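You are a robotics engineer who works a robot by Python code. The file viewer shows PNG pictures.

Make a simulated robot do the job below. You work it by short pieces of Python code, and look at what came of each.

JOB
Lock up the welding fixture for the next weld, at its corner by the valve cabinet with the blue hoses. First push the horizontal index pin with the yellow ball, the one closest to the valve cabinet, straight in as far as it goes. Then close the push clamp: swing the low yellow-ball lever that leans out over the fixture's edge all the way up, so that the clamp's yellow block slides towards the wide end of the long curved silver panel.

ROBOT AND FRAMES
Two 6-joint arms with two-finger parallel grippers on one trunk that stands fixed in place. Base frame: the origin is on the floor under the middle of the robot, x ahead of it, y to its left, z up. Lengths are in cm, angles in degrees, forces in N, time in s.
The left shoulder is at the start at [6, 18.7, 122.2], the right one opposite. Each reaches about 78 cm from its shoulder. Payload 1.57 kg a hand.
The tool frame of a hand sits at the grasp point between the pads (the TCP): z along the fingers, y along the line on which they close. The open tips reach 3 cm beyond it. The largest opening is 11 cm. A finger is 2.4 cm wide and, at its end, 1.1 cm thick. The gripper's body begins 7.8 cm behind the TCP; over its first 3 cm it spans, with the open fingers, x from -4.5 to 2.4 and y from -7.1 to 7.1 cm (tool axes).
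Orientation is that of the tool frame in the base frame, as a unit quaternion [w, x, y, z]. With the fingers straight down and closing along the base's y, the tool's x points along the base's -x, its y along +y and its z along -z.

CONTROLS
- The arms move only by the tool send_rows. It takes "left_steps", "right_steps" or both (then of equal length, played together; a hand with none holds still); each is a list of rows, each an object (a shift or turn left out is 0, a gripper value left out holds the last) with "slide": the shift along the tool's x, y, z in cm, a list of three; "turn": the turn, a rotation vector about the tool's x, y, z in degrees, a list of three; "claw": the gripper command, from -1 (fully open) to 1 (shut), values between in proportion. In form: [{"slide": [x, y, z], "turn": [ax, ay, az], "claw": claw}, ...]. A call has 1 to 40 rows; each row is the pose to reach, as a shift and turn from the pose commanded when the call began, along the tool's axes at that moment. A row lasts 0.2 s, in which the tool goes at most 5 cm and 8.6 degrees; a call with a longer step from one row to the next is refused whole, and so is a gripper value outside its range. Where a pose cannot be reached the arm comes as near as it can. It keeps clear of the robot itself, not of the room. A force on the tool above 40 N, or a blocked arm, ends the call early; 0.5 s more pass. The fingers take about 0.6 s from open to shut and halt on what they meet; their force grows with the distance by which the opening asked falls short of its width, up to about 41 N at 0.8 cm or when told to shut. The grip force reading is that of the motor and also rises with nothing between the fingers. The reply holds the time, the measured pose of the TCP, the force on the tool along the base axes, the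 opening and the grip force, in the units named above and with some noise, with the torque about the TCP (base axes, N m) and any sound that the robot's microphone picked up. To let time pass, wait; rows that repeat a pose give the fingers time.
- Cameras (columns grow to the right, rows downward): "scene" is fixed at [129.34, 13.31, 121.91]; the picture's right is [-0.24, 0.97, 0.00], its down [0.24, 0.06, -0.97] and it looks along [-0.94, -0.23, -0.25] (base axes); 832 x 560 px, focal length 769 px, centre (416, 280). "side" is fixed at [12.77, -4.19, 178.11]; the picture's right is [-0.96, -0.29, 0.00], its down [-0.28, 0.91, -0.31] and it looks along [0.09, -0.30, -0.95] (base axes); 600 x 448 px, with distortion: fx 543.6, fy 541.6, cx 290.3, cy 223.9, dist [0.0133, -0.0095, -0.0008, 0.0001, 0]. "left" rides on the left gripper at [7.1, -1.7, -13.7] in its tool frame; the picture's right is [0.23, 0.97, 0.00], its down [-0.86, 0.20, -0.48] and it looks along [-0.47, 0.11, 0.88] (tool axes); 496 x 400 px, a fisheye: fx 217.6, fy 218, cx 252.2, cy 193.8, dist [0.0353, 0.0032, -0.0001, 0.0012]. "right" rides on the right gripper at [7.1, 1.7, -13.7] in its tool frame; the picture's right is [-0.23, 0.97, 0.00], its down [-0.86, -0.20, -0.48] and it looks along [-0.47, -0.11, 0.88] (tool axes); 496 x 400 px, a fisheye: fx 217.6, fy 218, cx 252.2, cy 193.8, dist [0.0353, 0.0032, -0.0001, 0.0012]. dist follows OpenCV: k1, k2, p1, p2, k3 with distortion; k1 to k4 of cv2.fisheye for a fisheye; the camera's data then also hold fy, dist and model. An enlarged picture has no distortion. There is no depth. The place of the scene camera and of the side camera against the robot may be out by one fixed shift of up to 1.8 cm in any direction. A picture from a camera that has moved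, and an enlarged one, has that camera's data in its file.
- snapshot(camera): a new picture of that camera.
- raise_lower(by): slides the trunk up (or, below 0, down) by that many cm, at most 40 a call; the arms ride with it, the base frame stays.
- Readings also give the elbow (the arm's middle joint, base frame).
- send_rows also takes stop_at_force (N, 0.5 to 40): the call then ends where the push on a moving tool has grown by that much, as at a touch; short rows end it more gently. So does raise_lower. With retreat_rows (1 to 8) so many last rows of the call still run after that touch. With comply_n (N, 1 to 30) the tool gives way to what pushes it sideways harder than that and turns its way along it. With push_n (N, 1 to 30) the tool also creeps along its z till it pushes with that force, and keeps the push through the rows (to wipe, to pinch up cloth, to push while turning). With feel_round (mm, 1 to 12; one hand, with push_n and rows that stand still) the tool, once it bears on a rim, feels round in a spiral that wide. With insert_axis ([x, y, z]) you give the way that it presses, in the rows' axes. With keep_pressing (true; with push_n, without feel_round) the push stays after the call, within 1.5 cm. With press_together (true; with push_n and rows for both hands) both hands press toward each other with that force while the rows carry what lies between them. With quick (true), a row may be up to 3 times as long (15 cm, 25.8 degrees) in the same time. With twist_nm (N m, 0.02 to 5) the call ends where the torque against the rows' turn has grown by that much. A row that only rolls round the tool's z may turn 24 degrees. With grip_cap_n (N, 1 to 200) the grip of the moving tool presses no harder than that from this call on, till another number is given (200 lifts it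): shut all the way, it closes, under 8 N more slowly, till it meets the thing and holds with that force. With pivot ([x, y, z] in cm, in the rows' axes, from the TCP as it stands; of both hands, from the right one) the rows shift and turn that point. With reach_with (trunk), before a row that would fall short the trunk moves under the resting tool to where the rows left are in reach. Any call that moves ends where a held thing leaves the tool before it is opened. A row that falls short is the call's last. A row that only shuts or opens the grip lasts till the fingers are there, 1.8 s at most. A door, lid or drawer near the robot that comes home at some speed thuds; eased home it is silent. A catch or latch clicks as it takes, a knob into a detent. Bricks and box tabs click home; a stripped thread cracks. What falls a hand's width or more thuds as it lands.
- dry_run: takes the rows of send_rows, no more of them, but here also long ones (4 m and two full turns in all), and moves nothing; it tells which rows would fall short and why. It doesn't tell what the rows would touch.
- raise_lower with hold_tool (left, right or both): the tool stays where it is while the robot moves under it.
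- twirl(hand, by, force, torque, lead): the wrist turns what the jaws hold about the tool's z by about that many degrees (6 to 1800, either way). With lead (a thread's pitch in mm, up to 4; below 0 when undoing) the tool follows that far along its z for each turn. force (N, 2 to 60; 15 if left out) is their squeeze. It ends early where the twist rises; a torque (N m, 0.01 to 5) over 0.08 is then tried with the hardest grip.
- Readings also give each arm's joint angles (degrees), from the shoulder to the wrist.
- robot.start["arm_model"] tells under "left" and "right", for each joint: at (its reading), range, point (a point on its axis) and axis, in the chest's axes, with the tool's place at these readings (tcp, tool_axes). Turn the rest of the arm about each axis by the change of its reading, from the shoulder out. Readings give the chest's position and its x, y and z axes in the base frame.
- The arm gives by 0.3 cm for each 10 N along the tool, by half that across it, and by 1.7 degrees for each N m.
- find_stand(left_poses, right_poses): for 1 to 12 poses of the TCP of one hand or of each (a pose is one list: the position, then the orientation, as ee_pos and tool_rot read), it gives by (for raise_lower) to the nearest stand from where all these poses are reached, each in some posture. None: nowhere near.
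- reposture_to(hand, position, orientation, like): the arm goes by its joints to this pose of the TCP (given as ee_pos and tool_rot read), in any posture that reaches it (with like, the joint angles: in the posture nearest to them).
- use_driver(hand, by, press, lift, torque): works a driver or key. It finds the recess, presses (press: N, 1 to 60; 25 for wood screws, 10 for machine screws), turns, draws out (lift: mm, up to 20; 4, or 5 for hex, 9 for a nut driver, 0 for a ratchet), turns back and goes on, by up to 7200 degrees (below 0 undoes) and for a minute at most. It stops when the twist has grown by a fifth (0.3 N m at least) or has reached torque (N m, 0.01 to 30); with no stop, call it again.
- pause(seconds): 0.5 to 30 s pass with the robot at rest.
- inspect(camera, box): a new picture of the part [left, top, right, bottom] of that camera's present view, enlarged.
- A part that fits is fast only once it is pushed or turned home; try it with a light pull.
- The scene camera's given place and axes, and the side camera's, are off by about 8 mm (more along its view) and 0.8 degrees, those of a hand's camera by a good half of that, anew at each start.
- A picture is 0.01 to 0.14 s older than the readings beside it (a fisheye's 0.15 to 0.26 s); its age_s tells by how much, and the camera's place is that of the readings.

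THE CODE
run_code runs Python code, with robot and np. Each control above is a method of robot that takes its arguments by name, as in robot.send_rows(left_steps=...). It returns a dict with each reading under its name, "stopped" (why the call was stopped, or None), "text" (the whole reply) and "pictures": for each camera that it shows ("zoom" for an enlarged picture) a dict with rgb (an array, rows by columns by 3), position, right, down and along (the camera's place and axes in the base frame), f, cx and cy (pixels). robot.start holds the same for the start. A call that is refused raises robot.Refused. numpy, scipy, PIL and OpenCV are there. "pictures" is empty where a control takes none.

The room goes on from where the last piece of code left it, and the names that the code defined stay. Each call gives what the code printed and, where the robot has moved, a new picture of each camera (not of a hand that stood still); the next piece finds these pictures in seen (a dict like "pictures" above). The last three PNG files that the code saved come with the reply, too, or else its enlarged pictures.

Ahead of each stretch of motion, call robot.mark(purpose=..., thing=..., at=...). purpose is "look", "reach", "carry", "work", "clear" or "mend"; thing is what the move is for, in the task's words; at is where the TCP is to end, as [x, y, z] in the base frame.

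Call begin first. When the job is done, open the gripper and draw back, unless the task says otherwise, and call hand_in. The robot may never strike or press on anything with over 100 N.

Request:
begin()

```text
The code runs in /workdir/runs/start0.
time_s: 0.0
left_ee_pos: [40.25, -5.94, 108.31]
left_tool_rot: [0.001, 0.001, 1.0, -0.001]
left_force: [0.2, -0.5, -0.7]
left_moment: [-0.01, -0.02, -0.02]
left_opening: 11.0
left_gripper_force: 0.0
left_joint angles: [-35.7, 35.2, 0.0, 87.9, 0.0, 56.7, 35.7]
left_elbow: [21.54, 7.38, 143.65]
right_ee_pos: [6.53, -44.63, 109.42]
right_tool_rot: [0.0, -0.001, 1.0, 0.0]
right_force: [0.1, 0.3, 0.6]
right_moment: [0.01, -0.02, -0.02]
right_opening: 10.99
right_gripper_force: 0.1
right_joint angles: [88.8, 6.3, 0.0, 131.8, 0.0, 41.9, -88.8]
right_elbow: [6.16, -25.13, 150.33]
trunk travel left (down, up): [-75.0, 24.0]
chest position: [0.07, -0.16, 122.1]
chest axes: [[1.0, -0.0004, -0.0002], [0.0004, 1.0, 0.0014], [0.0002, -0.0014, 1.0]]
at 0 s; pictures: scene, right, left, side
```

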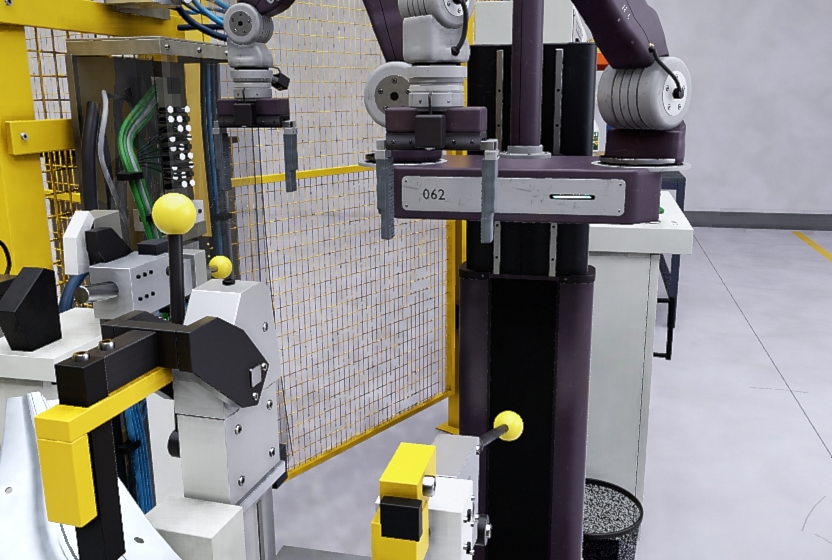

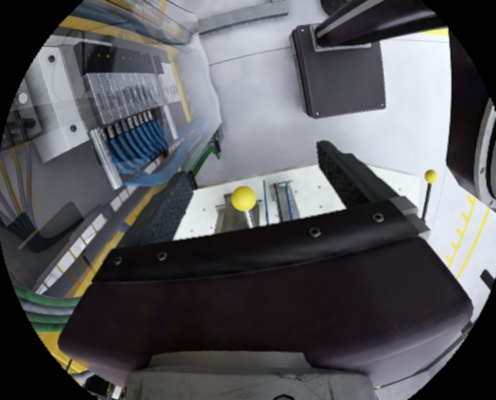

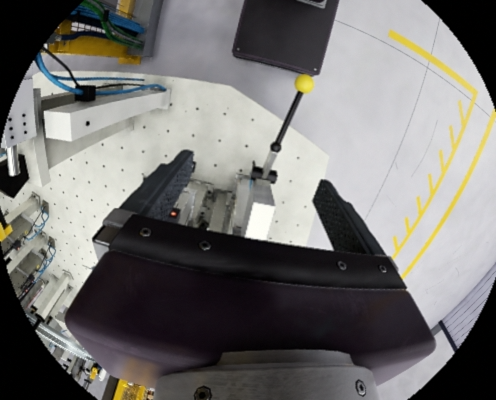

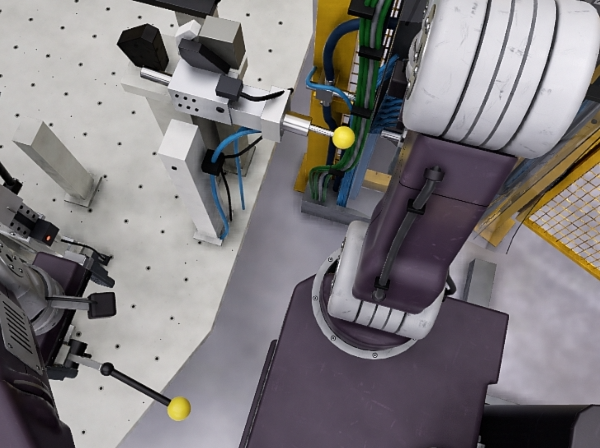

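```python
import json
from PIL import Image
s=robot.start
print(s.keys())
for k,p in s['pictures'].items():
    print(k,{a:(b if a!='rgb' else b.shape) for a,b in p.items()})
print(s['arm_model'])
z1=robot.inspect(camera='side',box=[110,0,390,210])
z2=robot.inspect(camera='side',box=[0,260,240,448])
z3=robot.inspect(camera='scene',box=[40,170,300,345])
```

```text
dict_keys(['stopped', 'text', 'time_s', 'left_ee_pos', 'left_tool_rot', 'left_force', 'left_moment', 'left_opening', 'left_gripper_force', 'left_joint angles', 'left_elbow', 'right_ee_pos', 'right_tool_rot', 'right_force', 'right_moment', 'right_opening', 'right_gripper_force', 'right_joint angles', 'right_elbow', 'trunk travel left (down, up)', 'chest position', 'chest axes', 'pictures', 'arm_model'])
scene {'position': array([129.34,  13.31, 121.91]), 'right': array([-0.2395,  0.9709,  0.    ]), 'down': array([ 0.2401,  0.0592, -0.9689]), 'along': array([-0.9407, -0.2321, -0.2473]), 'f': 769.3, 'cx': 416.0, 'cy': 280.0, 'age_s': 0.131, 'rgb': (560, 832, 3)}
right {'position': array([ -0.75, -43.09, 123.04]), 'right': array([2.273e-01, 9.738e-01, 3.000e-04]), 'down': array([ 0.8558, -0.2   ,  0.4771]), 'along': array([ 0.4648, -0.1082, -0.8788]), 'f': 217.6, 'cx': 252.2, 'cy': 193.8, 'fy': 218.0, 'dist': array([ 0.0353,  0.0032, -0.0001,  0.0012]), 'model': 'fisheye', 'age_s': 0.182, 'rgb': (400, 496, 3)}
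left {'position': array([ 33.09,  -7.63, 121.9 ]), 'right': array([-2.258e-01,  9.742e-01,  5.000e-04]), 'down': array([0.8555, 0.198 , 0.4785]), 'along': array([ 0.466 ,  0.1085, -0.8781]), 'f': 217.6, 'cx': 252.2, 'cy': 193.8, 'fy': 218.0, 'dist': array([ 0.0353,  0.0032, -0.0001,  0.0012]), 'model': 'fisheye', 'age_s': 0.241, 'rgb': (400, 496, 3)}
side {'position': array([ 12.77,  -4.19, 178.11]), 'right': array([-0.9568, -0.2908,  0.    ]), 'down': array([-0.2765,  0.9095, -0.3105]), 'along': array([ 0.0903, -0.297 , -0.9506]), 'f': 543.6, 'cx': 290.3, 'cy': 223.9, 'fy': 541.6, 'dist': array([ 0.0133, -0.0095, -0.0008,  0.0001,  0.    ]), 'model': 'radial', 'age_s': 0.112, 'rgb': (448, 600, 3)}
{'left': {'at': [-35.7, 35.24, 0.0, 87.94, 0.03, 56.72, 35.66], 'range': [[-129.0, 129.0], [-18.0, 155.0], [0.0, 0.0], [2.0, 147.0], [-164.0, 164.0], [-55.0, 115.0], [-172.0, 172.0]], 'point': [[5.98, 18.89, -9.99], [5.97, 18.9, 0.01], [9.99, 16.03, 7.01], [21.57, 7.72, 21.43], [28.52, 2.72, 19.84], [40.14, -5.64, 10.5], [40.15, -5.65, 3.5]], 'axis': [[-0.0002, 0.0014, 1.0], [0.5836, 0.812, -0.001], [0.0, 0.0, 0.0], [0.5836, 0.812, -0.001], [-0.6798, 0.4892, 0.5464], [0.5834, 0.8122, -0.0014], [-0.0015, 0.0027, 1.0]], 'slides': [False, False, False, False, False, False, False], 'tcp': [40.17, -5.7, -13.8], 'tool_axes': [[-1.0, 0.0006, -0.0015], [0.0006, 1.0, -0.0027], [0.0015, -0.0027, -1.0]]}, 'right': {'at': [88.8, 6.3, 0.0, 131.78, -0.01, 41.9, -88.8], 'range': [[-129.0, 129.0], [-18.0, 155.0], [0.0, 0.0], [2.0, 147.0], [-164.0, 164.0], [-55.0, 115.0], [-172.0, 172.0]], 'point': [[5.98, -18.58, -9.94], [5.97, -18.57, 0.06], [5.99, -19.5, 8.58], [6.1, -24.98, 28.1], [6.27, -32.84, 24.36], [6.51, -44.28, 11.66], [6.51, -44.29, 4.66]], 'axis': [[0.0002, -0.0014, -1.0], [0.9998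, 0.0209, 0.0002], [0.0, 0.0, 0.0], [0.9998, 0.0209, 0.0002], [0.0141, -0.669, -0.7431], [0.9998, 0.021, 0.0001], [0.0001, -0.0017, -1.0]], 'slides': [False, False, False, False, False, False, False], 'tcp': [6.51, -44.32, -12.64], 'tool_axes': [[-1.0, -0.0001, -0.0001], [-0.0001, 1.0, -0.0017], [0.0001, -0.0017, -1.0]]}}
at 0 s; pictures: 002_zoom.png, 003_zoom.png, 004_zoom.png
```

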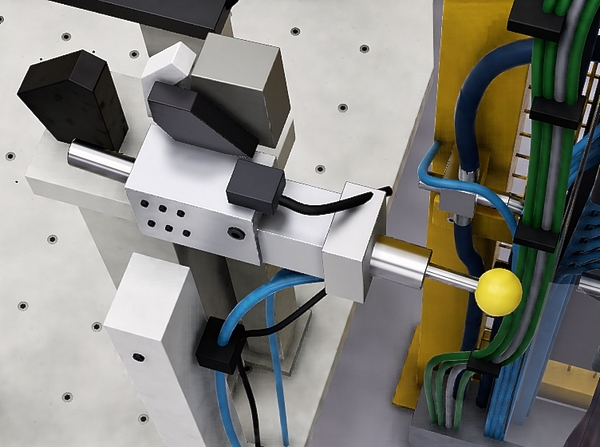

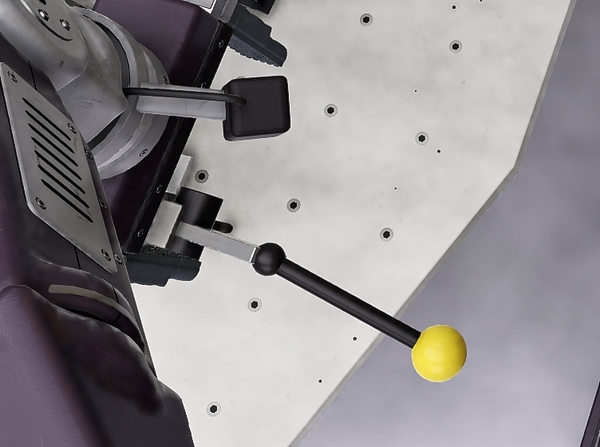

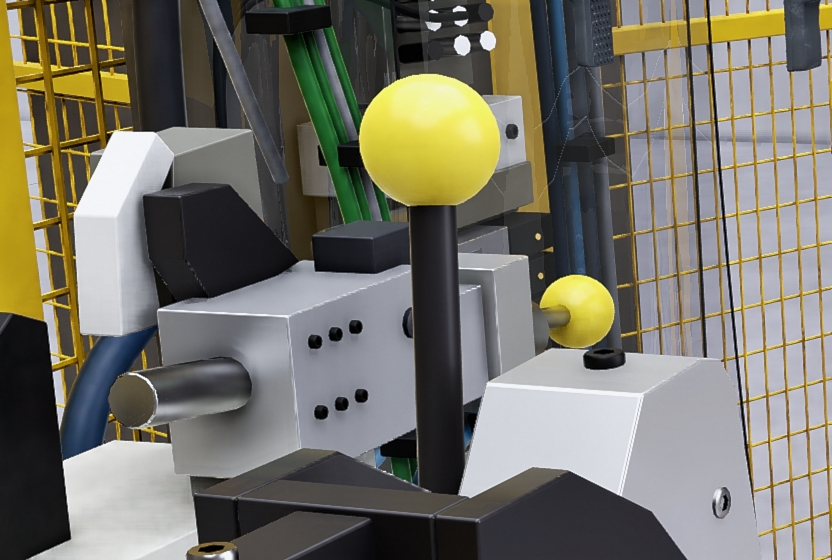

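```python
import cv2
from scipy.spatial.transform import Rotation as R
np.set_printoptions(precision=3,suppress=True)
def ray(p,u,v):
    f=p['f'];fy=p.get('fy',f)
    K=np.array([[f,0,p['cx']],[0,fy,p['cy']],[0,0,1.]])
    pt=np.array([[[u,v]]],float)
    m=p.get('model')
    if m=='fisheye':
        x,y=cv2.fisheye.undistortPoints(pt,K,np.array(p['dist'],float))[0,0]
    elif m is not None and 'dist' in p:
        x,y=cv2.undistortPoints(pt,K,np.array(p['dist'],float))[0,0]
    else:
        x,y=(u-p['cx'])/f,(v-p['cy'])/fy
    d=x*np.array(p['right'])+y*np.array(p['down'])+np.array(p['along'])
    return np.array(p['position'],float),d/np.linalg.norm(d)
def proj(p,X):
    X=np.array(X,float)-np.array(p['position'])
    c=np.array([X@p['right'],X@p['down'],X@p['along']])
    f=p['f'];fy=p.get('fy',f)
    K=np.array([[f,0,p['cx']],[0,fy,p['cy']],[0,0,1.]])
    m=p.get('model')
    if m=='fisheye':
        return cv2.fisheye.projectPoints(c.reshape(1,1,3),np.zeros(3),np.zeros(3),K,np.array(p['dist'],float))[0][0,0]
    elif m is not None and 'dist' in p:
        return cv2.projectPoints(c.reshape(1,1,3),np.zeros(3),np.zeros(3),K,np.array(p['dist'],float))[0][0,0]
    return np.array([f*c[0]/c[2]+p['cx'],fy*c[1]/c[2]+p['cy']])
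def tri(rays):
    A=np.zeros((3,3));b=np.zeros(3)
    for o,d in rays:
        M=np.eye(3)-np.outer(d,d);A+=M;b+=M@o
    X=np.linalg.solve(A,b)
    return X,[float(np.linalg.norm(np.cross(X-o,d))) for o,d in rays]
def ball(p,u,v,w=25):
    im=p['rgb'];hsv=cv2.cvtColor(im,cv2.COLOR_RGB2HSV)
    m=((hsv[...,0]>20)&(hsv[...,0]<38)&(hsv[...,1]>70)&(hsv[...,2]>90)).astype(np.uint8)
    mm=np.zeros_like(m);mm[max(0,v-w):v+w,max(0,u-w):u+w]=1
    n,l,st,c=cv2.connectedComponentsWithStats(m*mm)
    i=l[v,u]
    cs,_=cv2.findContours((l==i).astype(np.uint8),cv2.RETR_EXTERNAL,cv2.CHAIN_APPROX_NONE)
    (x,y),r=cv2.minEnclosingCircle(cs[0])
    return x,y,r+.5,st[i]
P=s['pictures']
for nm,obs in {'pin':[('scene',221,267),('side',344,137),('right',243,198)],'lever':[('scene',510,425),('side',179,409),('left',304,84)]}.items():
    rs=[]
    for c,u,v in obs:
        b=ball(P[c],u,v,20);print(nm,c,b);rs.append(ray(P[c],b[0],b[1]))
    print(nm,tri(rs))
    for i,j in [(0,1),(0,2),(1,2)]: print('  ',i,j,tri([rs[i],rs[j]]))
for z in (z1,z2,z3): print({a:b for a,b in z['pictures']['zoom'].items() if a!='rgb'})
z4=robot.inspect(camera='left',box=[180,60,380,250])
z5=robot.inspect(camera='scene',box=[330,390,570,560])
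z6=robot.inspect(camera='right',box=[170,130,350,260])
```

```text
pin scene (220.08677673339844, 266.8553771972656, 12.75073528289795, array([208, 255,  25,  24, 439], dtype=int32))
pin side (343.0, 137.5, 12.384963989257812, array([332, 126,  23,  24, 420], dtype=int32))
pin right (243.0, 198.96875, 13.930512428283691, array([230, 186,  27,  26, 537], dtype=int32))
pin (array([ 16.334, -48.521,  92.413]), [0.36424923846999074, 0.5168514078922659, 0.2618669077647829])
   0 1 (array([ 16.584, -48.374,  92.615]), [0.39560428748520055, 0.39560428748517856])
   0 2 (array([ 15.999, -48.427,  92.352]), [0.1264797527532983, 0.12647975275329432])
   1 2 (array([ 16.592, -48.897,  91.831]), [0.3172350599991556, 0.31723505999915985])
lever scene (508.0528564453125, 425.4096984863281, 15.945716857910156, array([493, 410,  31,  31, 637], dtype=int32))
lever side (178.41566467285156, 408.1264953613281, 12.729655265808105, array([167, 396,  24,  25, 452], dtype=int32))
lever left (304.10870361328125, 83.10869598388672, 10.648014068603516, array([294,  73,  20,  21, 311], dtype=int32))
lever (array([30.825,  2.458, 76.234]), [0.36242206729255605, 0.6207486872025542, 0.6568206134514959])
   0 1 (array([31.408,  2.475, 76.316]), [0.26418861638030433, 0.26418861638030694])
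   0 2 (array([30.2  ,  2.327, 75.81 ]), [0.2614396066180886, 0.2614396066180879])
   1 2 (array([30.585,  2.17 , 79.364]), [0.42329290555339133, 0.42329290555339716])
{'position': array([ 12.77,  -4.19, 178.11]), 'right': array([-0.957, -0.291,  0.   ]), 'down': array([-0.277,  0.909, -0.31 ]), 'along': array([ 0.09 , -0.297, -0.951]), 'f': 1156.0, 'cx': 385.4, 'cy': 476.3, 'age_s': 0.112}
{'position': array([ 12.77,  -4.19, 178.11]), 'right': array([-0.957, -0.291,  0.   ]), 'down': array([-0.277,  0.909, -0.31 ]), 'along': array([ 0.09 , -0.297, -0.951]), 'f': 1288.7, 'cx': 702.6, 'cy': -86.0, 'age_s': 0.112}
{'position': array([129.34,  13.31, 121.91]), 'right': array([-0.239,  0.971,  0.   ]), 'down': array([ 0.24 ,  0.059, -0.969]), 'along': array([-0.941, -0.232, -0.247]), 'f': 2461.7, 'cx': 1203.2, 'cy': 352.0, 'age_s': 0.131}
at 0 s; pictures: 005_zoom.png, 006_zoom.png, 007_zoom.png
```

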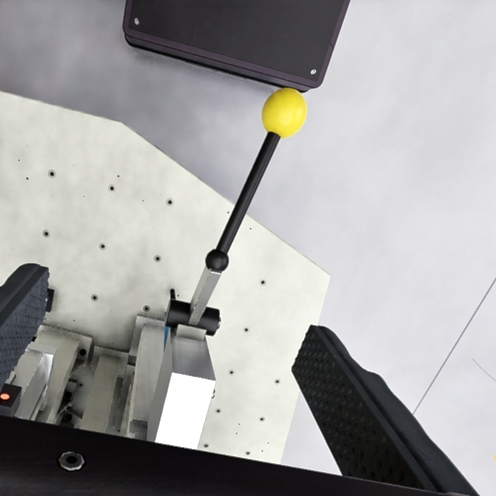

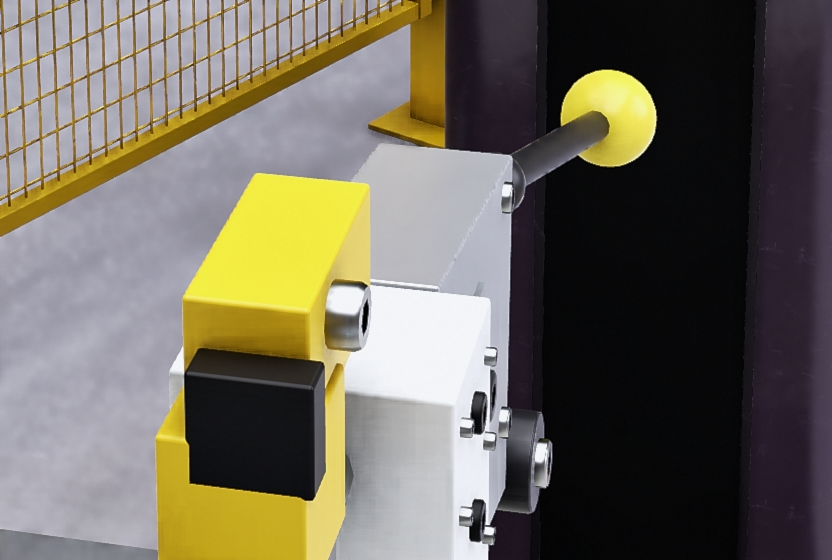

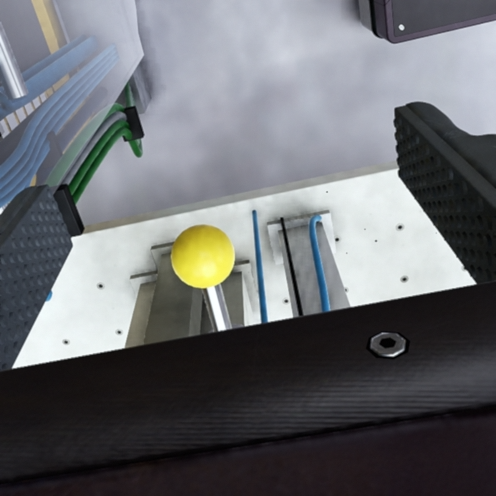

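```python
Z=[None]+[z['pictures']['zoom'] for z in (z1,z2,z3,z4,z5,z6)]
def T(*o): return tri([ray(Z[i] if isinstance(i,int) else i,u,v) for i,u,v in o])
for i,u,v in [(1,498,292),(3,585,311),(6,203,257),(2,440,354),(4,284,112),(5,620,118)]:
    b=ball(Z[i],u,v,60);print(i,b)
print('pin ball',T((1,498.5,292),(3,577,311),(6,203,257)))
print('pin ball 13',T((1,498.5,292),(3,577,311)))
print('pin tip',T((1,73,153),(3,133,400)))
print('block corner top front',T((1,126,187),(3,290,316)))
print('block corner top front far',T((1,152,124),(3,159,309)))
print('end block top',T((1,367,258),(3,528,256)),T((1,325,247),(3,494,268)))
print('small ball',T((2,268,260),(4,217,260),(5,500,183)))
print('lever ball',T((2,440,354),(4,284,112),(5,609,118)))
print('hub screw',T((4,221,325),(5,545,463)))
print('housing top corners',T((4,206,341),(5,511,156)),T((4,174,336),(5,379,144)))
print('housing top corners',T((4,214,379),(5,511,156)),T((4,171,374),(5,379,144)))
z7=robot.inspect(camera='left',box=[230,130,300,240])
z8=robot.inspect(camera='side',box=[30,320,130,400])
z9=robot.inspect(camera='side',box=[270,60,430,190])
Z+= [z['pictures']['zoom'] for z in (z7,z8,z9)]
```

```text
1 (497.7981262207031, 291.9658508300781, 25.15736198425293, array([ 474,  268,   49,   49, 1827], dtype=int32))
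3 (576.0828247070312, 311.01593017578125, 39.05512237548828, array([ 538,  274,   77,   75, 4180], dtype=int32))
6 (202.2023468017578, 256.6818542480469, 33.13862228393555, array([ 170,  225,   65,   65, 3249], dtype=int32))
2 (439.2035827636719, 352.9940185546875, 29.22708511352539, array([ 412,  325,   55,   57, 2429], dtype=int32))
4 (283.7765808105469, 111.73403930664062, 26.046754837036133, array([ 262,   88,   45,   50, 1742], dtype=int32))
5 (607.9920043945312, 117.89132690429688, 49.64561462402344, array([ 560,   69,   97,   98, 6219], dtype=int32))
pin ball (array([ 16.306, -48.464,  92.397]), [0.5379879160912071, 0.34109269576850526, 0.2378741490876235])
pin ball 13 (array([ 16.492, -48.414,  92.545]), [0.4215084582818686, 0.42150845828183126])
pin tip (array([ 52.206, -47.778,  97.472]), [0.5288707234493627, 0.528870723449396])
block corner top front (array([ 46.127, -44.968,  99.489]), [0.5736530764725727, 0.5736530764725882])
block corner top front far (array([ 46.17 , -50.9  ,  99.481]), [0.5994849628103612, 0.5994849628103599])
end block top (array([ 26.724, -45.36 ,  97.827]), [0.5709572055817825, 0.570957205581779]) (array([ 30.092, -45.233,  97.983]), [0.5846020244953061, 0.5846020244953287])
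small ball (array([44.612, -0.044, 79.389]), [0.5034376798049117, 0.49843453424654505, 0.11568818728315959])
lever ball (array([30.75 ,  2.552, 76.114]), [0.5181760518344802, 0.5339057852719039, 0.3724772527446372])
hub screw (array([53.295,  3.282, 73.646]), [0.32248157427559143, 0.32248157427559215])
housing top corners (array([51.049,  0.782, 83.539]), [0.4383160314872037, 0.4383160314872017]) (array([51.271, -3.091, 83.681]), [0.21274410458869503, 0.21274410458869708])
housing top corners (array([54.237,  1.803, 85.209]), [0.08917182144486564, 0.08917182144486092]) (array([54.593, -2.502, 85.294]), [0.09628522852080998, 0.09628522852081263])
at 0 s; pictures: 008_zoom.png, 009_zoom.png, 010_zoom.png
```

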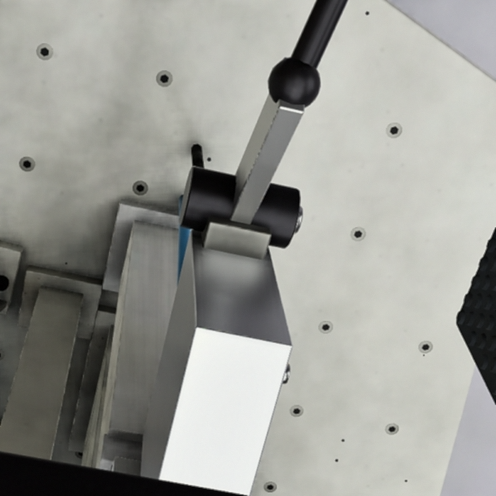

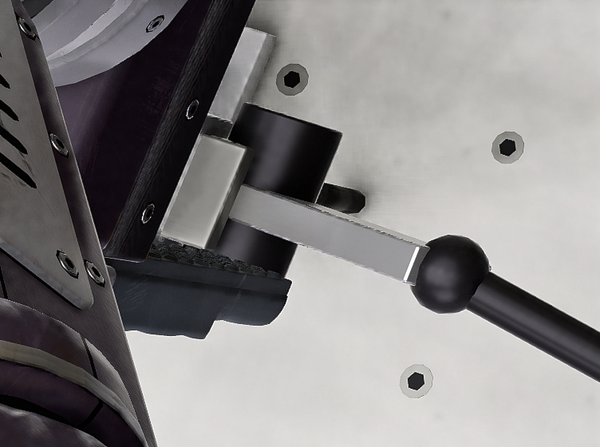

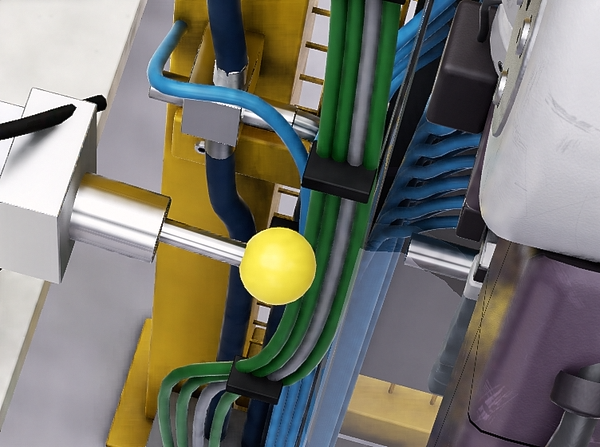

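```python
z10=robot.inspect(camera='scene',box=[170,235,260,295])
z11=robot.inspect(camera='scene',box=[60,250,180,330])
z12=robot.inspect(camera='right',box=[205,170,285,250])
Z+= [z['pictures']['zoom'] for z in (z10,z11,z12)]
```

```text
at 0 s; pictures: 011_zoom.png, 012_zoom.png, 013_zoom.png
```

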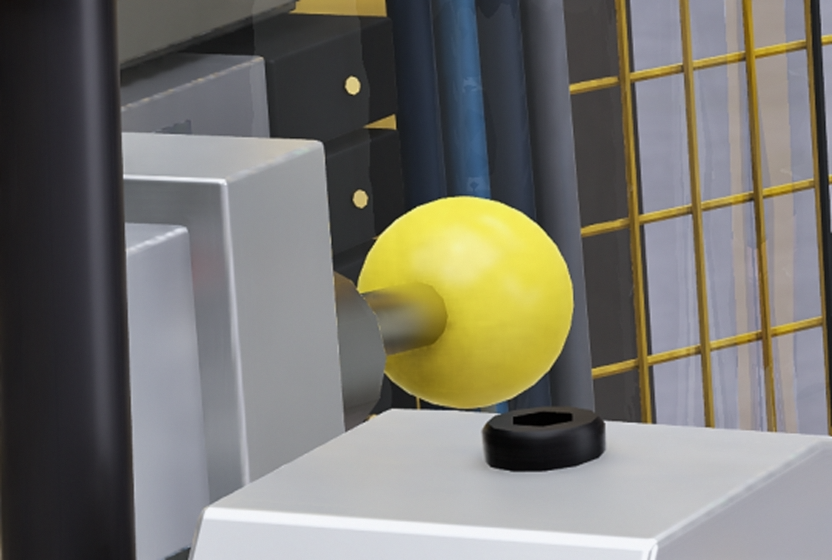

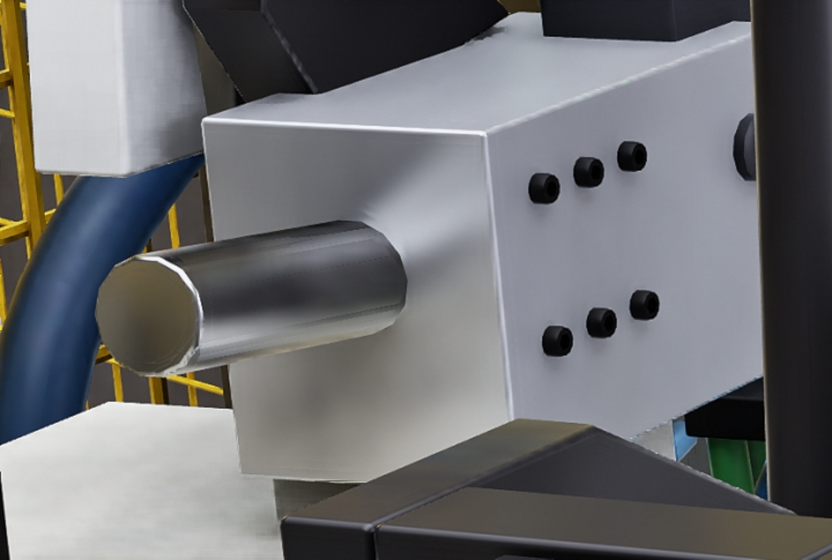

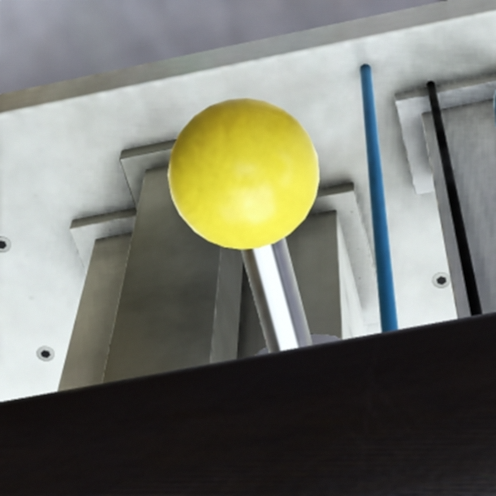

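```python
def plane(p,a,b):
    o,d1=ray(p,*a);_,d2=ray(p,*b);n=np.cross(d1,d2);return n/np.linalg.norm(n)
ns=[plane(Z[1],(73,153),(498,292)),plane(Z[3],(133,400),(576.5,311)),plane(Z[12],(244,173),(290,348))]
for i,j in [(0,1),(1,2)]:
    d=np.cross(ns[i],ns[j]);d/=np.linalg.norm(d);print(d*np.sign(d[0]))
print('ball',T((9,278,265),(10,466,302),(12,244,173)))
for i,u,v,r in [(9,278,265,38.5),(10,466,302,106),(12,244,173,75)]:
    o,d=ray(Z[i],u,v);_,d2=ray(Z[i],u,v+r);_,d3=ray(Z[i],u,v-r);a=np.arccos(d2@d3)/2
    print(i,'radius',np.linalg.norm(np.array([16.2,-48.5,92.3])-o)*np.sin(a),'pos if r=2',o+d*2/np.sin(a))
for a in [(288,20),(355,152),(590,148)]:
    for b in [(535,18),(557,110),(537,237),(484,365)]:
        print(a,b,T((3,*a),(1,*b)))
print('clip R',T((6,133,122),(1,484,365)),T((6,68,210),(1,537,237)))
print(robot.find_stand(left_poses=[[30.7,2.5,76.1,0,0,1,0],[37,2.5,89.5,0,0,1,0],[53,2.5,96,0,0,1,0]],right_poses=[[11,-48.5,92,0,0,1,0],[18,-48.5,93,0,0,1,0]]))
z13=robot.inspect(camera='right',box=[0,0,260,340])
z14=robot.inspect(camera='scene',box=[40,0,340,260])
z15=robot.inspect(camera='side',box=[280,0,600,260])
Z+= [z['pictures']['zoom'] for z in (z13,z14,z15)]
```

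```text
[0.991 0.012 0.132]
[ 0.992 -0.001  0.129]
ball (array([ 16.276, -48.479,  92.358]), [0.590611521938743, 0.3551383045823525, 0.2759031224045039])
9 radius 1.936454759169948 pos if r=2 [ 16.772 -50.378  89.724]
10 radius 1.9101080757267275 pos if r=2 [ 10.724 -51.104  90.852]
12 radius 2.0313499781477864 pos if r=2 [ 15.804 -48.307  92.682]
(288, 20) (535, 18) (array([ 18.923, -62.442, 107.746]), [0.7165980543735108, 0.7165980543735139])
(288, 20) (557, 110) (array([ 16.969, -60.459, 105.792]), [2.6118255508330335, 2.611825550833051])
(288, 20) (537, 237) (array([ 17.885, -54.958, 104.399]), [7.00706043868475, 7.007060438684773])
(288, 20) (484, 365) (array([ 21.21 , -47.687, 104.235]), [11.154430444030869, 11.154430444030872])
(355, 152) (535, 18) (array([ 18.15 , -62.706, 102.737]), [3.913738092568122, 3.913738092568118])
(355, 152) (557, 110) (array([ 15.865, -61.015, 100.335]), [0.4518847979932892, 0.4518847979932773])
(355, 152) (537, 237) (array([ 16.572, -55.644,  98.59 ]), [4.25670701824642, 4.256707018246416])
(355, 152) (484, 365) (array([ 19.942, -48.222,  98.354]), [8.78848687247992, 8.788486872479947])
(590, 148) (535, 18) (array([ 16.613, -54.019, 106.006]), [8.543175413181665, 8.543175413181665])
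(590, 148) (557, 110) (array([ 14.171, -52.884, 103.369]), [5.409615951450157, 5.409615951450137])
(590, 148) (537, 237) (array([ 14.363, -48.717, 100.989]), [0.929447460625294, 0.9294474606252878])
(590, 148) (484, 365) (array([ 17.167, -42.574,  99.971]), [3.5896066061472705, 3.5896066061472762])
clip R (array([ 17.104, -59.942,  51.398]), [0.7449713339164437, 0.7449713339164523]) (array([ 14.947, -60.027,  82.694]), [0.4797417031696756, 0.47974170316965997])
{'stopped': None, 'text': 'by: 0.0', 'by': 0.0, 'pictures': {}}
at 0 s; pictures: scene, side, 015_zoom.png, 016_zoom.png, 017_zoom.png
```

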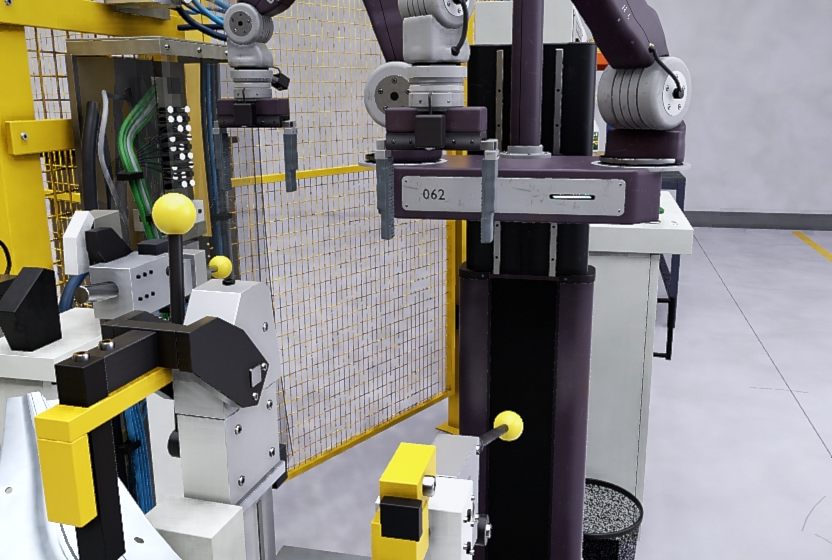

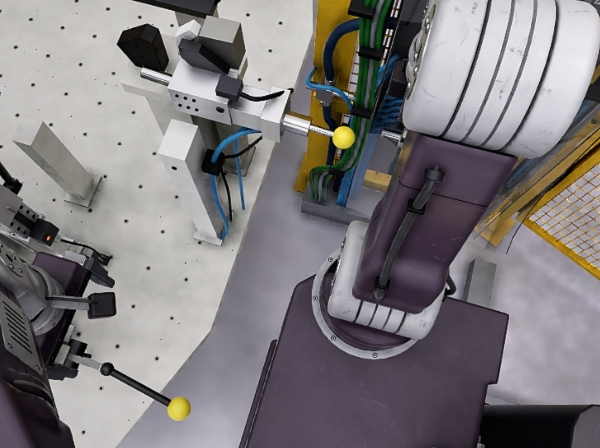

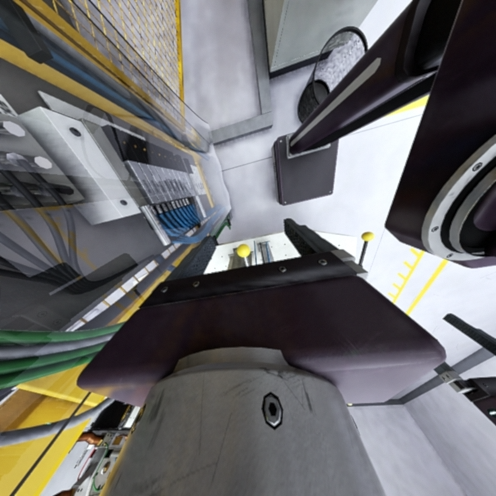

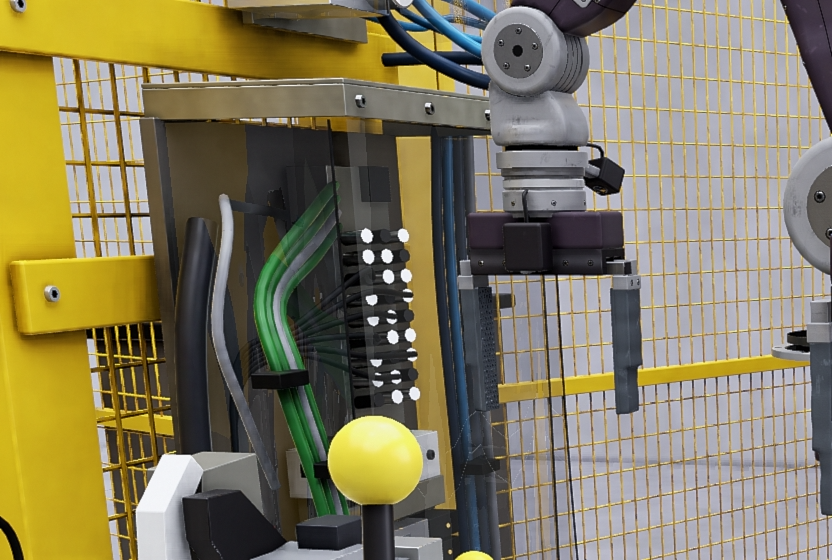

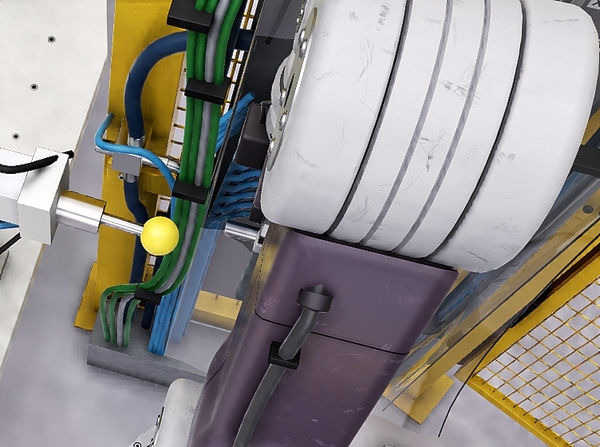

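```python
def atp(p,u,v,ax,val):
    o,d=ray(p,u,v);return o+d*(val-o[ax])/d[ax]
for x in (18,15,12,9): print('top corner',atp(Z[14],345,80,0,x),'glass edge',atp(Z[14],333,180,0,x))
for x in (-10,-15,-20,-25,-30): print('far edge',atp(Z[14],550,400,0,x),atp(Z[14],562,400,0,x))
for z in (128,129,130,131): print(z,atp(Z[14],345,80,2,z),atp(Z[14],490,97,2,z),atp(Z[14],143,85,2,z))
z16=robot.inspect(camera='right',box=[120,10,260,200])
z17=robot.inspect(camera='side',box=[290,100,420,240])
z18=robot.inspect(camera='scene',box=[90,250,330,540])
Z+= [z['pictures']['zoom'] for z in (z16,z17,z18)]
```

```text
top corner [ 18.    -54.866 128.873] glass edge [ 18.    -56.486 121.924]
top corner [ 15.    -56.703 129.061] glass edge [ 15.    -58.367 121.924]
top corner [ 12.    -58.54  129.249] glass edge [ 12.    -60.247 121.925]
top corner [  9.    -60.377 129.436] glass edge [  9.    -62.128 121.925]
far edge [-10.    -53.641 102.445] [-10.    -52.452 102.482]
far edge [-15.    -56.043 101.747] [-15.    -54.812 101.785]
far edge [-20.    -58.446 101.048] [-20.    -57.172 101.088]
far edge [-25.    -60.848 100.35 ] [-25.    -59.531 100.39 ]
far edge [-30.    -63.251  99.651] [-30.    -61.891  99.693]
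128 [ 31.963 -46.316 128.   ] [  9.75  -47.788 128.   ] [ 30.122 -62.378 128.   ]
129 [ 15.973 -56.107 129.   ] [ -9.887 -57.821 129.   ] [ 13.83  -74.806 129.   ]
130 [ -0.016 -65.898 130.   ] [-29.524 -67.853 130.   ] [ -2.462 -87.234 130.   ]
131 [-16.006 -75.689 131.   ] [-49.161 -77.886 131.   ] [-18.754 -99.663 131.   ]
at 0 s; pictures: 019_zoom.png, 020_zoom.png, 021_zoom.png
```

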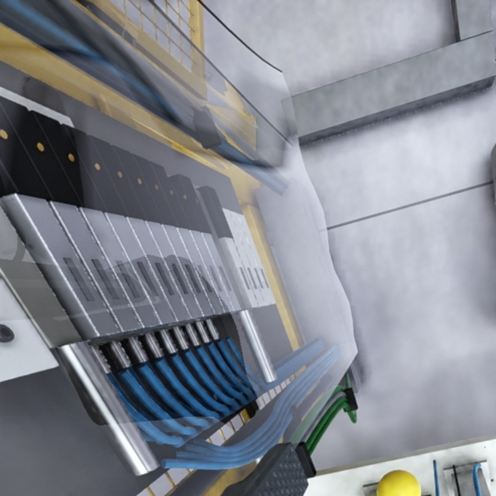

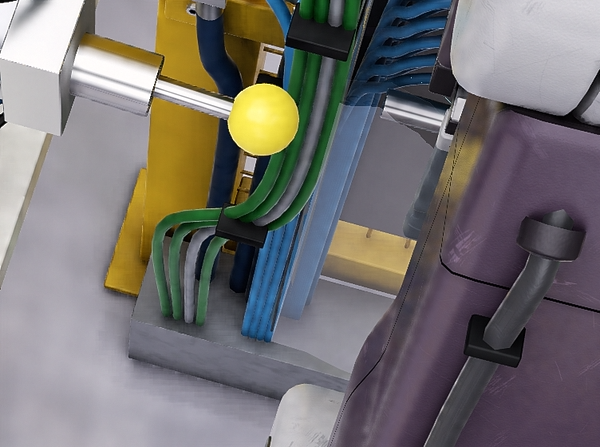

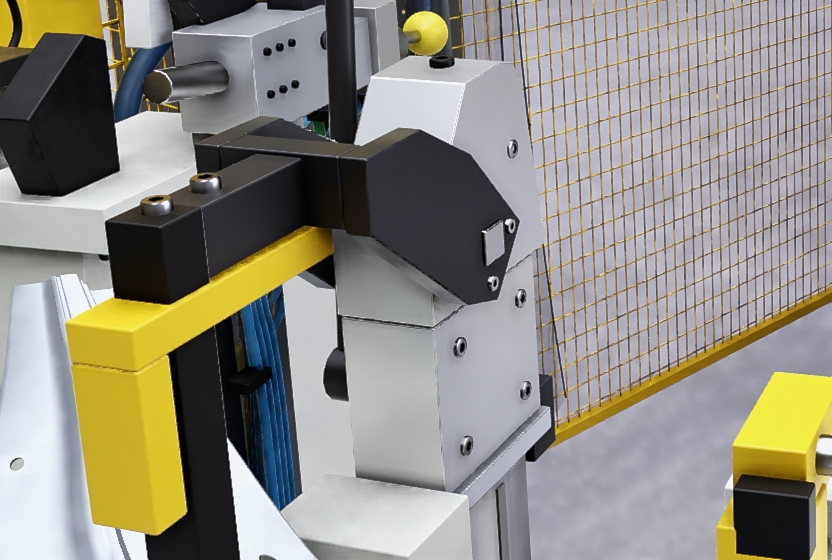

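```python
z19=robot.inspect(camera='scene',box=[340,90,560,250])
z20=robot.inspect(camera='left',box=[110,130,220,240])
z21=robot.inspect(camera='side',box=[30,230,140,390])
Z+= [z['pictures']['zoom'] for z in (z19,z20,z21)]
for y in (-5.94-5.5,-5.94+5.5,-5.94-6.6,-5.94+6.6):
    print(proj(Z[19],[40.25+1.2,y,105.31]),proj(Z[19],[40.25+1.2,y,108.31]),proj(Z[20],[40.25-1.2,y,105.31]),proj(Z[20],[40.25+1.2,y,105.31]),proj(Z[21],[40.25-1.2,y,105.31]))
for y in (-44.63-5.5,-44.63+5.5,-44.63+6.6): print(proj(Z[14],[6.53+1.2,y,106.42]),proj(Z[6],[6.53-1.2,y,106.42]),proj(Z[6],[6.53+1.2,y,106.42]))
```

```text
[210.28  476.324] [209.579 389.532] [376.384 118.623] [367.263 219.409] [389.137 162.302]
[527.417 490.457] [529.332 401.3  ] [861.588 225.158] [824.833 313.501] [298.45  385.647]
[179.527 474.954] [178.58  388.391] [324.075 107.138] [318.155 209.311] [397.765 141.051]
[560.123 491.915] [562.317 402.514] [906.617 235.045] [867.488 322.273] [288.916 409.126]
[491.372 379.453] [ 57.737 204.421] [ 82.926 265.427]
[619.151 383.349] [393.733 130.227] [399.891 199.808]
[632.205 383.747] [429.938 122.232] [433.893 192.768]
at 0 s; pictures: 022_zoom.png, 023_zoom.png, 024_zoom.png
```

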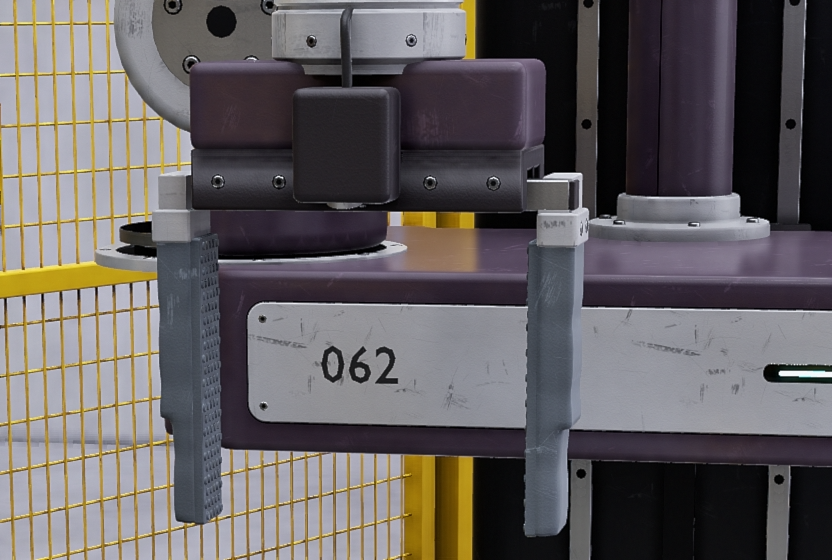

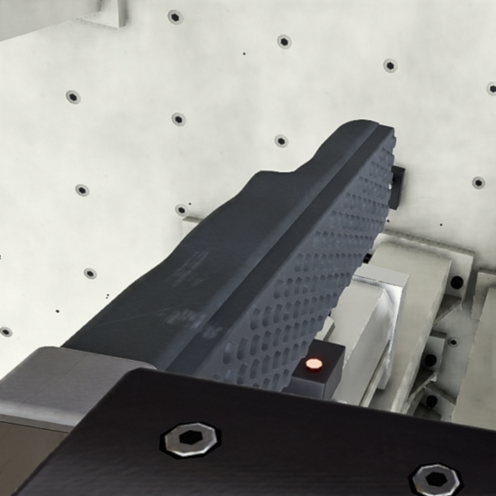

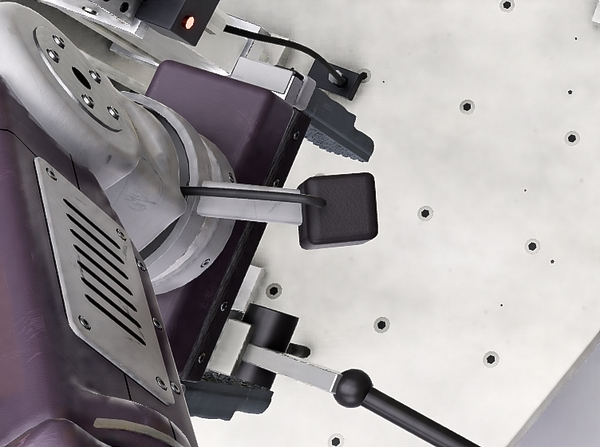

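```python
z22=robot.inspect(camera='left',box=[285,160,365,240])
z23=robot.inspect(camera='right',box=[140,150,220,230])
z24=robot.inspect(camera='right',box=[290,120,370,200])
Z+= [z['pictures']['zoom'] for z in (z22,z23,z24)]
for dx in (-1.2,1.2):
    print(proj(Z[22],[40.25+dx,-0.44,105.31]),proj(Z[23],[6.53+dx,-50.13,106.42]),proj(Z[24],[6.53+dx,-39.13,106.42]))
print([Z[i]['f'] for i in range(1,25)])
for i in (4,7,20,22,6,12,23,24): print(i,Z[i]['position'],Z[i]['along'])
```

```text
[188.66 118.02] [315.604 185.375] [148.661 214.725]
[134.05  249.278] [369.616 316.187] [161.182 356.22 ]
[1156.0, 1288.7, 2461.7, 434.4, 2534.1, 551.8, 949.4, 3028.6, 1864.7, 7111.7, 5333.8, 1307.7, 115.6, 1656.9, 933.2, 383.3, 1731.1, 1485.5, 2692.5, 794.2, 1514.4, 1180.0, 1183.2, 1122.1]
4 [ 33.09  -7.63 121.9 ] [ 0.466  0.108 -0.878]
7 [ 33.09  -7.63 121.9 ] [ 0.466  0.108 -0.878]
20 [ 33.09  -7.63 121.9 ] [ 0.466  0.108 -0.878]
22 [ 33.09  -7.63 121.9 ] [ 0.466  0.108 -0.878]
6 [ -0.75 -43.09 123.04] [ 0.465 -0.108 -0.879]
12 [ -0.75 -43.09 123.04] [ 0.465 -0.108 -0.879]
23 [ -0.75 -43.09 123.04] [ 0.465 -0.108 -0.879]
24 [ -0.75 -43.09 123.04] [ 0.465 -0.108 -0.879]
at 0 s; pictures: 025_zoom.png, 026_zoom.png, 027_zoom.png
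```

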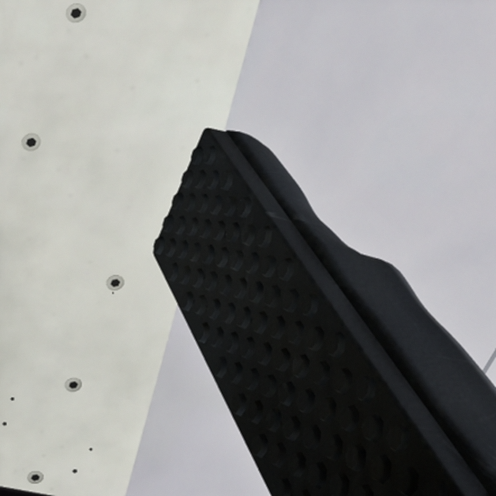

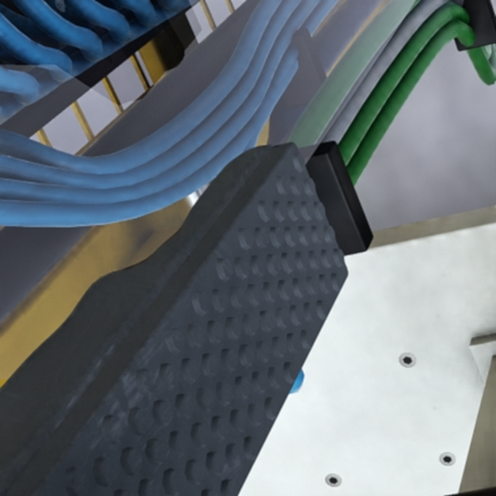

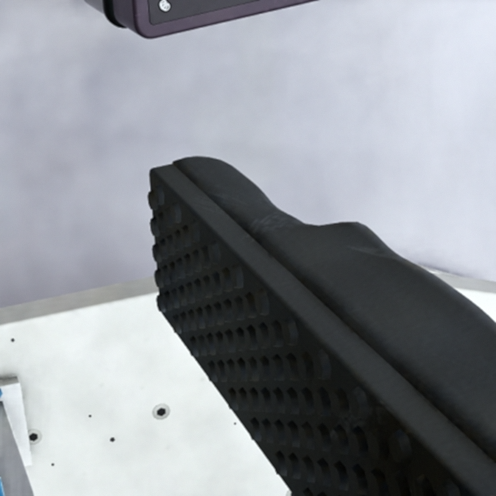

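```python
from scipy.optimize import least_squares
camof={1:'side',2:'side',3:'scene',4:'left',5:'scene',6:'right',7:'left',8:'side',9:'side',10:'scene',11:'scene',12:'right',13:'right',14:'scene',15:'side',16:'right',17:'side',18:'scene',19:'scene',20:'left',21:'side',22:'left',23:'right',24:'right'}
for i,c in camof.items(): Z[i]['cam']=c
for c in P: P[c]['cam']=c
cams=['scene','side','left','right']
COR={c:np.zeros(6) for c in cams}
def corr(p,C=None):
    c=(C or COR)[p['cam']]
    M=np.array([p['right'],p['down'],p['along']]).T
    M2=M@R.from_rotvec(np.radians(c[3:])).as_matrix()
    q=dict(p);q['position']=np.array(p['position'])+M@c[:3];q['right'],q['down'],q['along']=M2.T
    return q
known=[(19,(205,523),[41.45,-11.44,105.31]),(19,(525,536),[41.45,-0.44,105.31]),(14,(617,413),[7.73,-39.13,106.42]),(14,(487,410),[7.73,-50.13,106.42]),
(21,(368,161),[39.05,-11.44,105.31]),(21,(272,391),[39.05,-0.44,105.31]),
(20,(394,127),[39.05,-11.44,105.31]),(20,(386,226),[41.45,-11.44,105.31]),(22,(206,128),[39.05,-0.44,105.31]),(22,(154,254),[41.45,-0.44,105.31]),
(23,(294,142),[5.33,-50.13,106.42]),(23,(348,273),[7.73,-50.13,106.42]),(24,(150,170),[5.33,-39.13,106.42]),(24,(159,310),[7.73,-39.13,106.42])]
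pts={'pin':[(9,278,265),(10,466,302),(12,244,173)],'tip':[(1,73,153),(11,148,315)],'c1':[(1,126,187),(11,486,133)],'c2':[(1,152,124),(11,203,120)],
'e1':[(1,367,258),(10,322,141)],'e2':[(1,325,247),(10,225,180)],'sb':[(8,451,274),(7,294,83),(5,497,184)],'lb':[(2,439.5,353.3),(4,284,112),(5,608.5,118)],
'hub':[(7,301,219),(5,545,463)],'h1':[(7,291,345),(5,511,156)],'h2':[(7,197,328),(5,379,144)],'clip':[(6,133,122),(17,241,230)]}
def BA(known,pts,balls=()):
    names=list(pts)
    x0=np.concatenate([np.zeros(24)]+[T(*pts[n])[0] for n in names])
    def res(x):
        C={c:x[6*i:6*i+6] for i,c in enumerate(cams)};r=[]
        for c in cams:
            k=1 if c in('scene','side') else .55
            r+=list(C[c]/(k*np.array([.6,.6,.9,.6,.6,.6])))
        def e(i,u,v,X,sig):
            q=corr(Z[i],C);d=np.linalg.norm(np.array(X)-q['position'])
            return list((proj(q,X)-[u,v])/q['f']*d/sig)
        for i,uv,X in known: r+=e(i,*uv,X,.1 if Z[i]['cam'] in('scene','side') else .05)
        for j,n in enumerate(names):
            for i,u,v in pts[n]: r+=e(i,u,v,x[24+3*j:27+3*j],.4 if n=='clip' else .1)
        return np.array(r)
    o=least_squares(res,x0);cov=np.linalg.inv(o.jac.T@o.jac);sd=np.sqrt(np.diag(cov))
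    print('cost',o.cost,len(o.fun))
    for i,c in enumerate(cams): COR[c]=o.x[6*i:6*i+6];print(c,COR[c])
    out={}
    for j,n in enumerate(names): out[n]=o.x[24+3*j:27+3*j];print(n,out[n],sd[24+3*j:27+3*j])
    return out
W=BA(known,pts)
d=W['tip']-W['pin'];print(d/np.linalg.norm(d))
for i,u,v,r,n in [(9,278,265,38.5,'pin'),(10,466,302,106,'pin'),(12,244,173,75,'pin'),(2,439.5,353.3,28.5,'lb'),(5,608.5,118,48.5,'lb'),(4,284,112,25,'lb')]:
    q=corr(Z[i]);_,d2=ray(q,u,v+r);o,d3=ray(q,u,v-r);a=np.arccos(d2@d3)/2
    print(i,'radius',np.linalg.norm(W[n]-o)*np.sin(a))
```

```text
cost 16.418171513755066 106
scene [-0.028 -0.116  0.466  0.934  0.065  0.314]
side [0.406 0.559 0.867 0.306 0.303 0.171]
left [-0.359 -0.071 -0.201  0.172  0.034  0.16 ]
right [ 0.135  0.53   0.476 -0.351  0.148 -0.137]
pin [ 15.655 -47.938  94.568] [0.118 0.096 0.112]
tip [ 50.725 -47.793  98.705] [0.151 0.153 0.165]
c1 [ 44.717 -44.929 100.825] [0.14  0.141 0.149]
c2 [ 44.802 -50.798 100.798] [0.147 0.154 0.159]
e1 [ 25.662 -45.01   99.61 ] [0.144 0.127 0.124]
e2 [ 28.954 -44.939  99.632] [0.141 0.129 0.127]
sb [43.605 -0.652 80.691] [0.124 0.1   0.155]
lb [30.105  1.989 77.688] [0.123 0.104 0.176]
hub [52.298  2.684 74.898] [0.172 0.128 0.18 ]
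h1 [53.469  1.425 86.492] [0.156 0.108 0.143]
h2 [53.542 -2.871 86.506] [0.154 0.105 0.143]
clip [ 16.345 -58.135  57.154] [0.456 0.767 2.059]
[0.993 0.004 0.117]
9 radius 1.8744727728358443
10 radius 1.8993508234990772
12 radius 1.8716502011731775
2 radius 1.9721661735846512
5 radius 1.9963260747585165
4 radius 1.9614537109887236
at 0 s; pictures: none, as the robot has not moved
```

```python
def Rq(q): return R.from_quat([q[1],q[2],q[3],q[0]])
def qR(r):
    q=r.as_quat();return [float(q[3]),float(q[0]),float(q[1]),float(q[2])]
last=dict(s)
def pose(h): return np.array(last[h+'_ee_pos'],float),Rq(last[h+'_tool_rot'])
def rows(h,poses,claws=None,base=None):
    p0,r0=base or pose(h);out=[]
    for i,(p,r) in enumerate(poses):
        o={'slide':[float(v) for v in r0.inv().apply(np.array(p)-p0)],'turn':[float(v) for v in np.degrees((r0.inv()*r).as_rotvec())]}
        if claws is not None: o['claw']=float(claws[i] if np.ndim(claws) else claws)
        out.append(o)
    return out
def ease(n,a=.25):
    t=np.arange(1,n+1)/n;v=1/(1-a)
    return np.where(t<a,v*t*t/(2*a),np.where(t>1-a,1-v*(1-t)**2/(2*a),v*(t-a/2)))
def slerp(r0,r1,t): return r0*R.from_rotvec((r0.inv()*r1).as_rotvec()*t)
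def upd(r):
    last.update({k:v for k,v in r.items() if k!='pictures'});print(r['text']);return r
ax=np.array([.993,.002,.117]);ax/=np.linalg.norm(ax)
tx=np.array([0,1.,0]);tx-=ax*(tx@ax);tx/=np.linalg.norm(tx);tz=np.cross(tx,ax)
Rp=R.from_matrix(np.array([tx,ax,tz]).T)
pc=W['pin']-3.05*ax-1.3*tz
pre=pc-2.0*ax
p0,r0=pose('right')
ts=ease(16)
ps=[(p0+(pre-p0)*t,slerp(r0,Rp,t)) for t in ts]
cl=np.clip(-1+2*np.arange(1,17)/8,-1,1)
rw=rows('right',ps,cl)
print(pc,pre)
print(robot.dry_run(right_steps=rw+rows('right',[(pc+ax*k,Rp) for k in (0,2,4,6,8)]))['text'])
print('sleeve end',atp(corr(Z[9]),163,233,1,-47.93),atp(corr(Z[9]),163,233,2,95.3),atp(corr(Z[9]),78,205,2,95.8))
```

```text
[ 12.474 -47.944  95.503] [ 10.487 -47.948  95.269]
every row is in reach
sleeve end [ 21.578 -47.93   94.57 ] [ 21.496 -47.542  95.3  ] [ 25.859 -47.552  95.8  ]
at 0 s; pictures: scene, side
```

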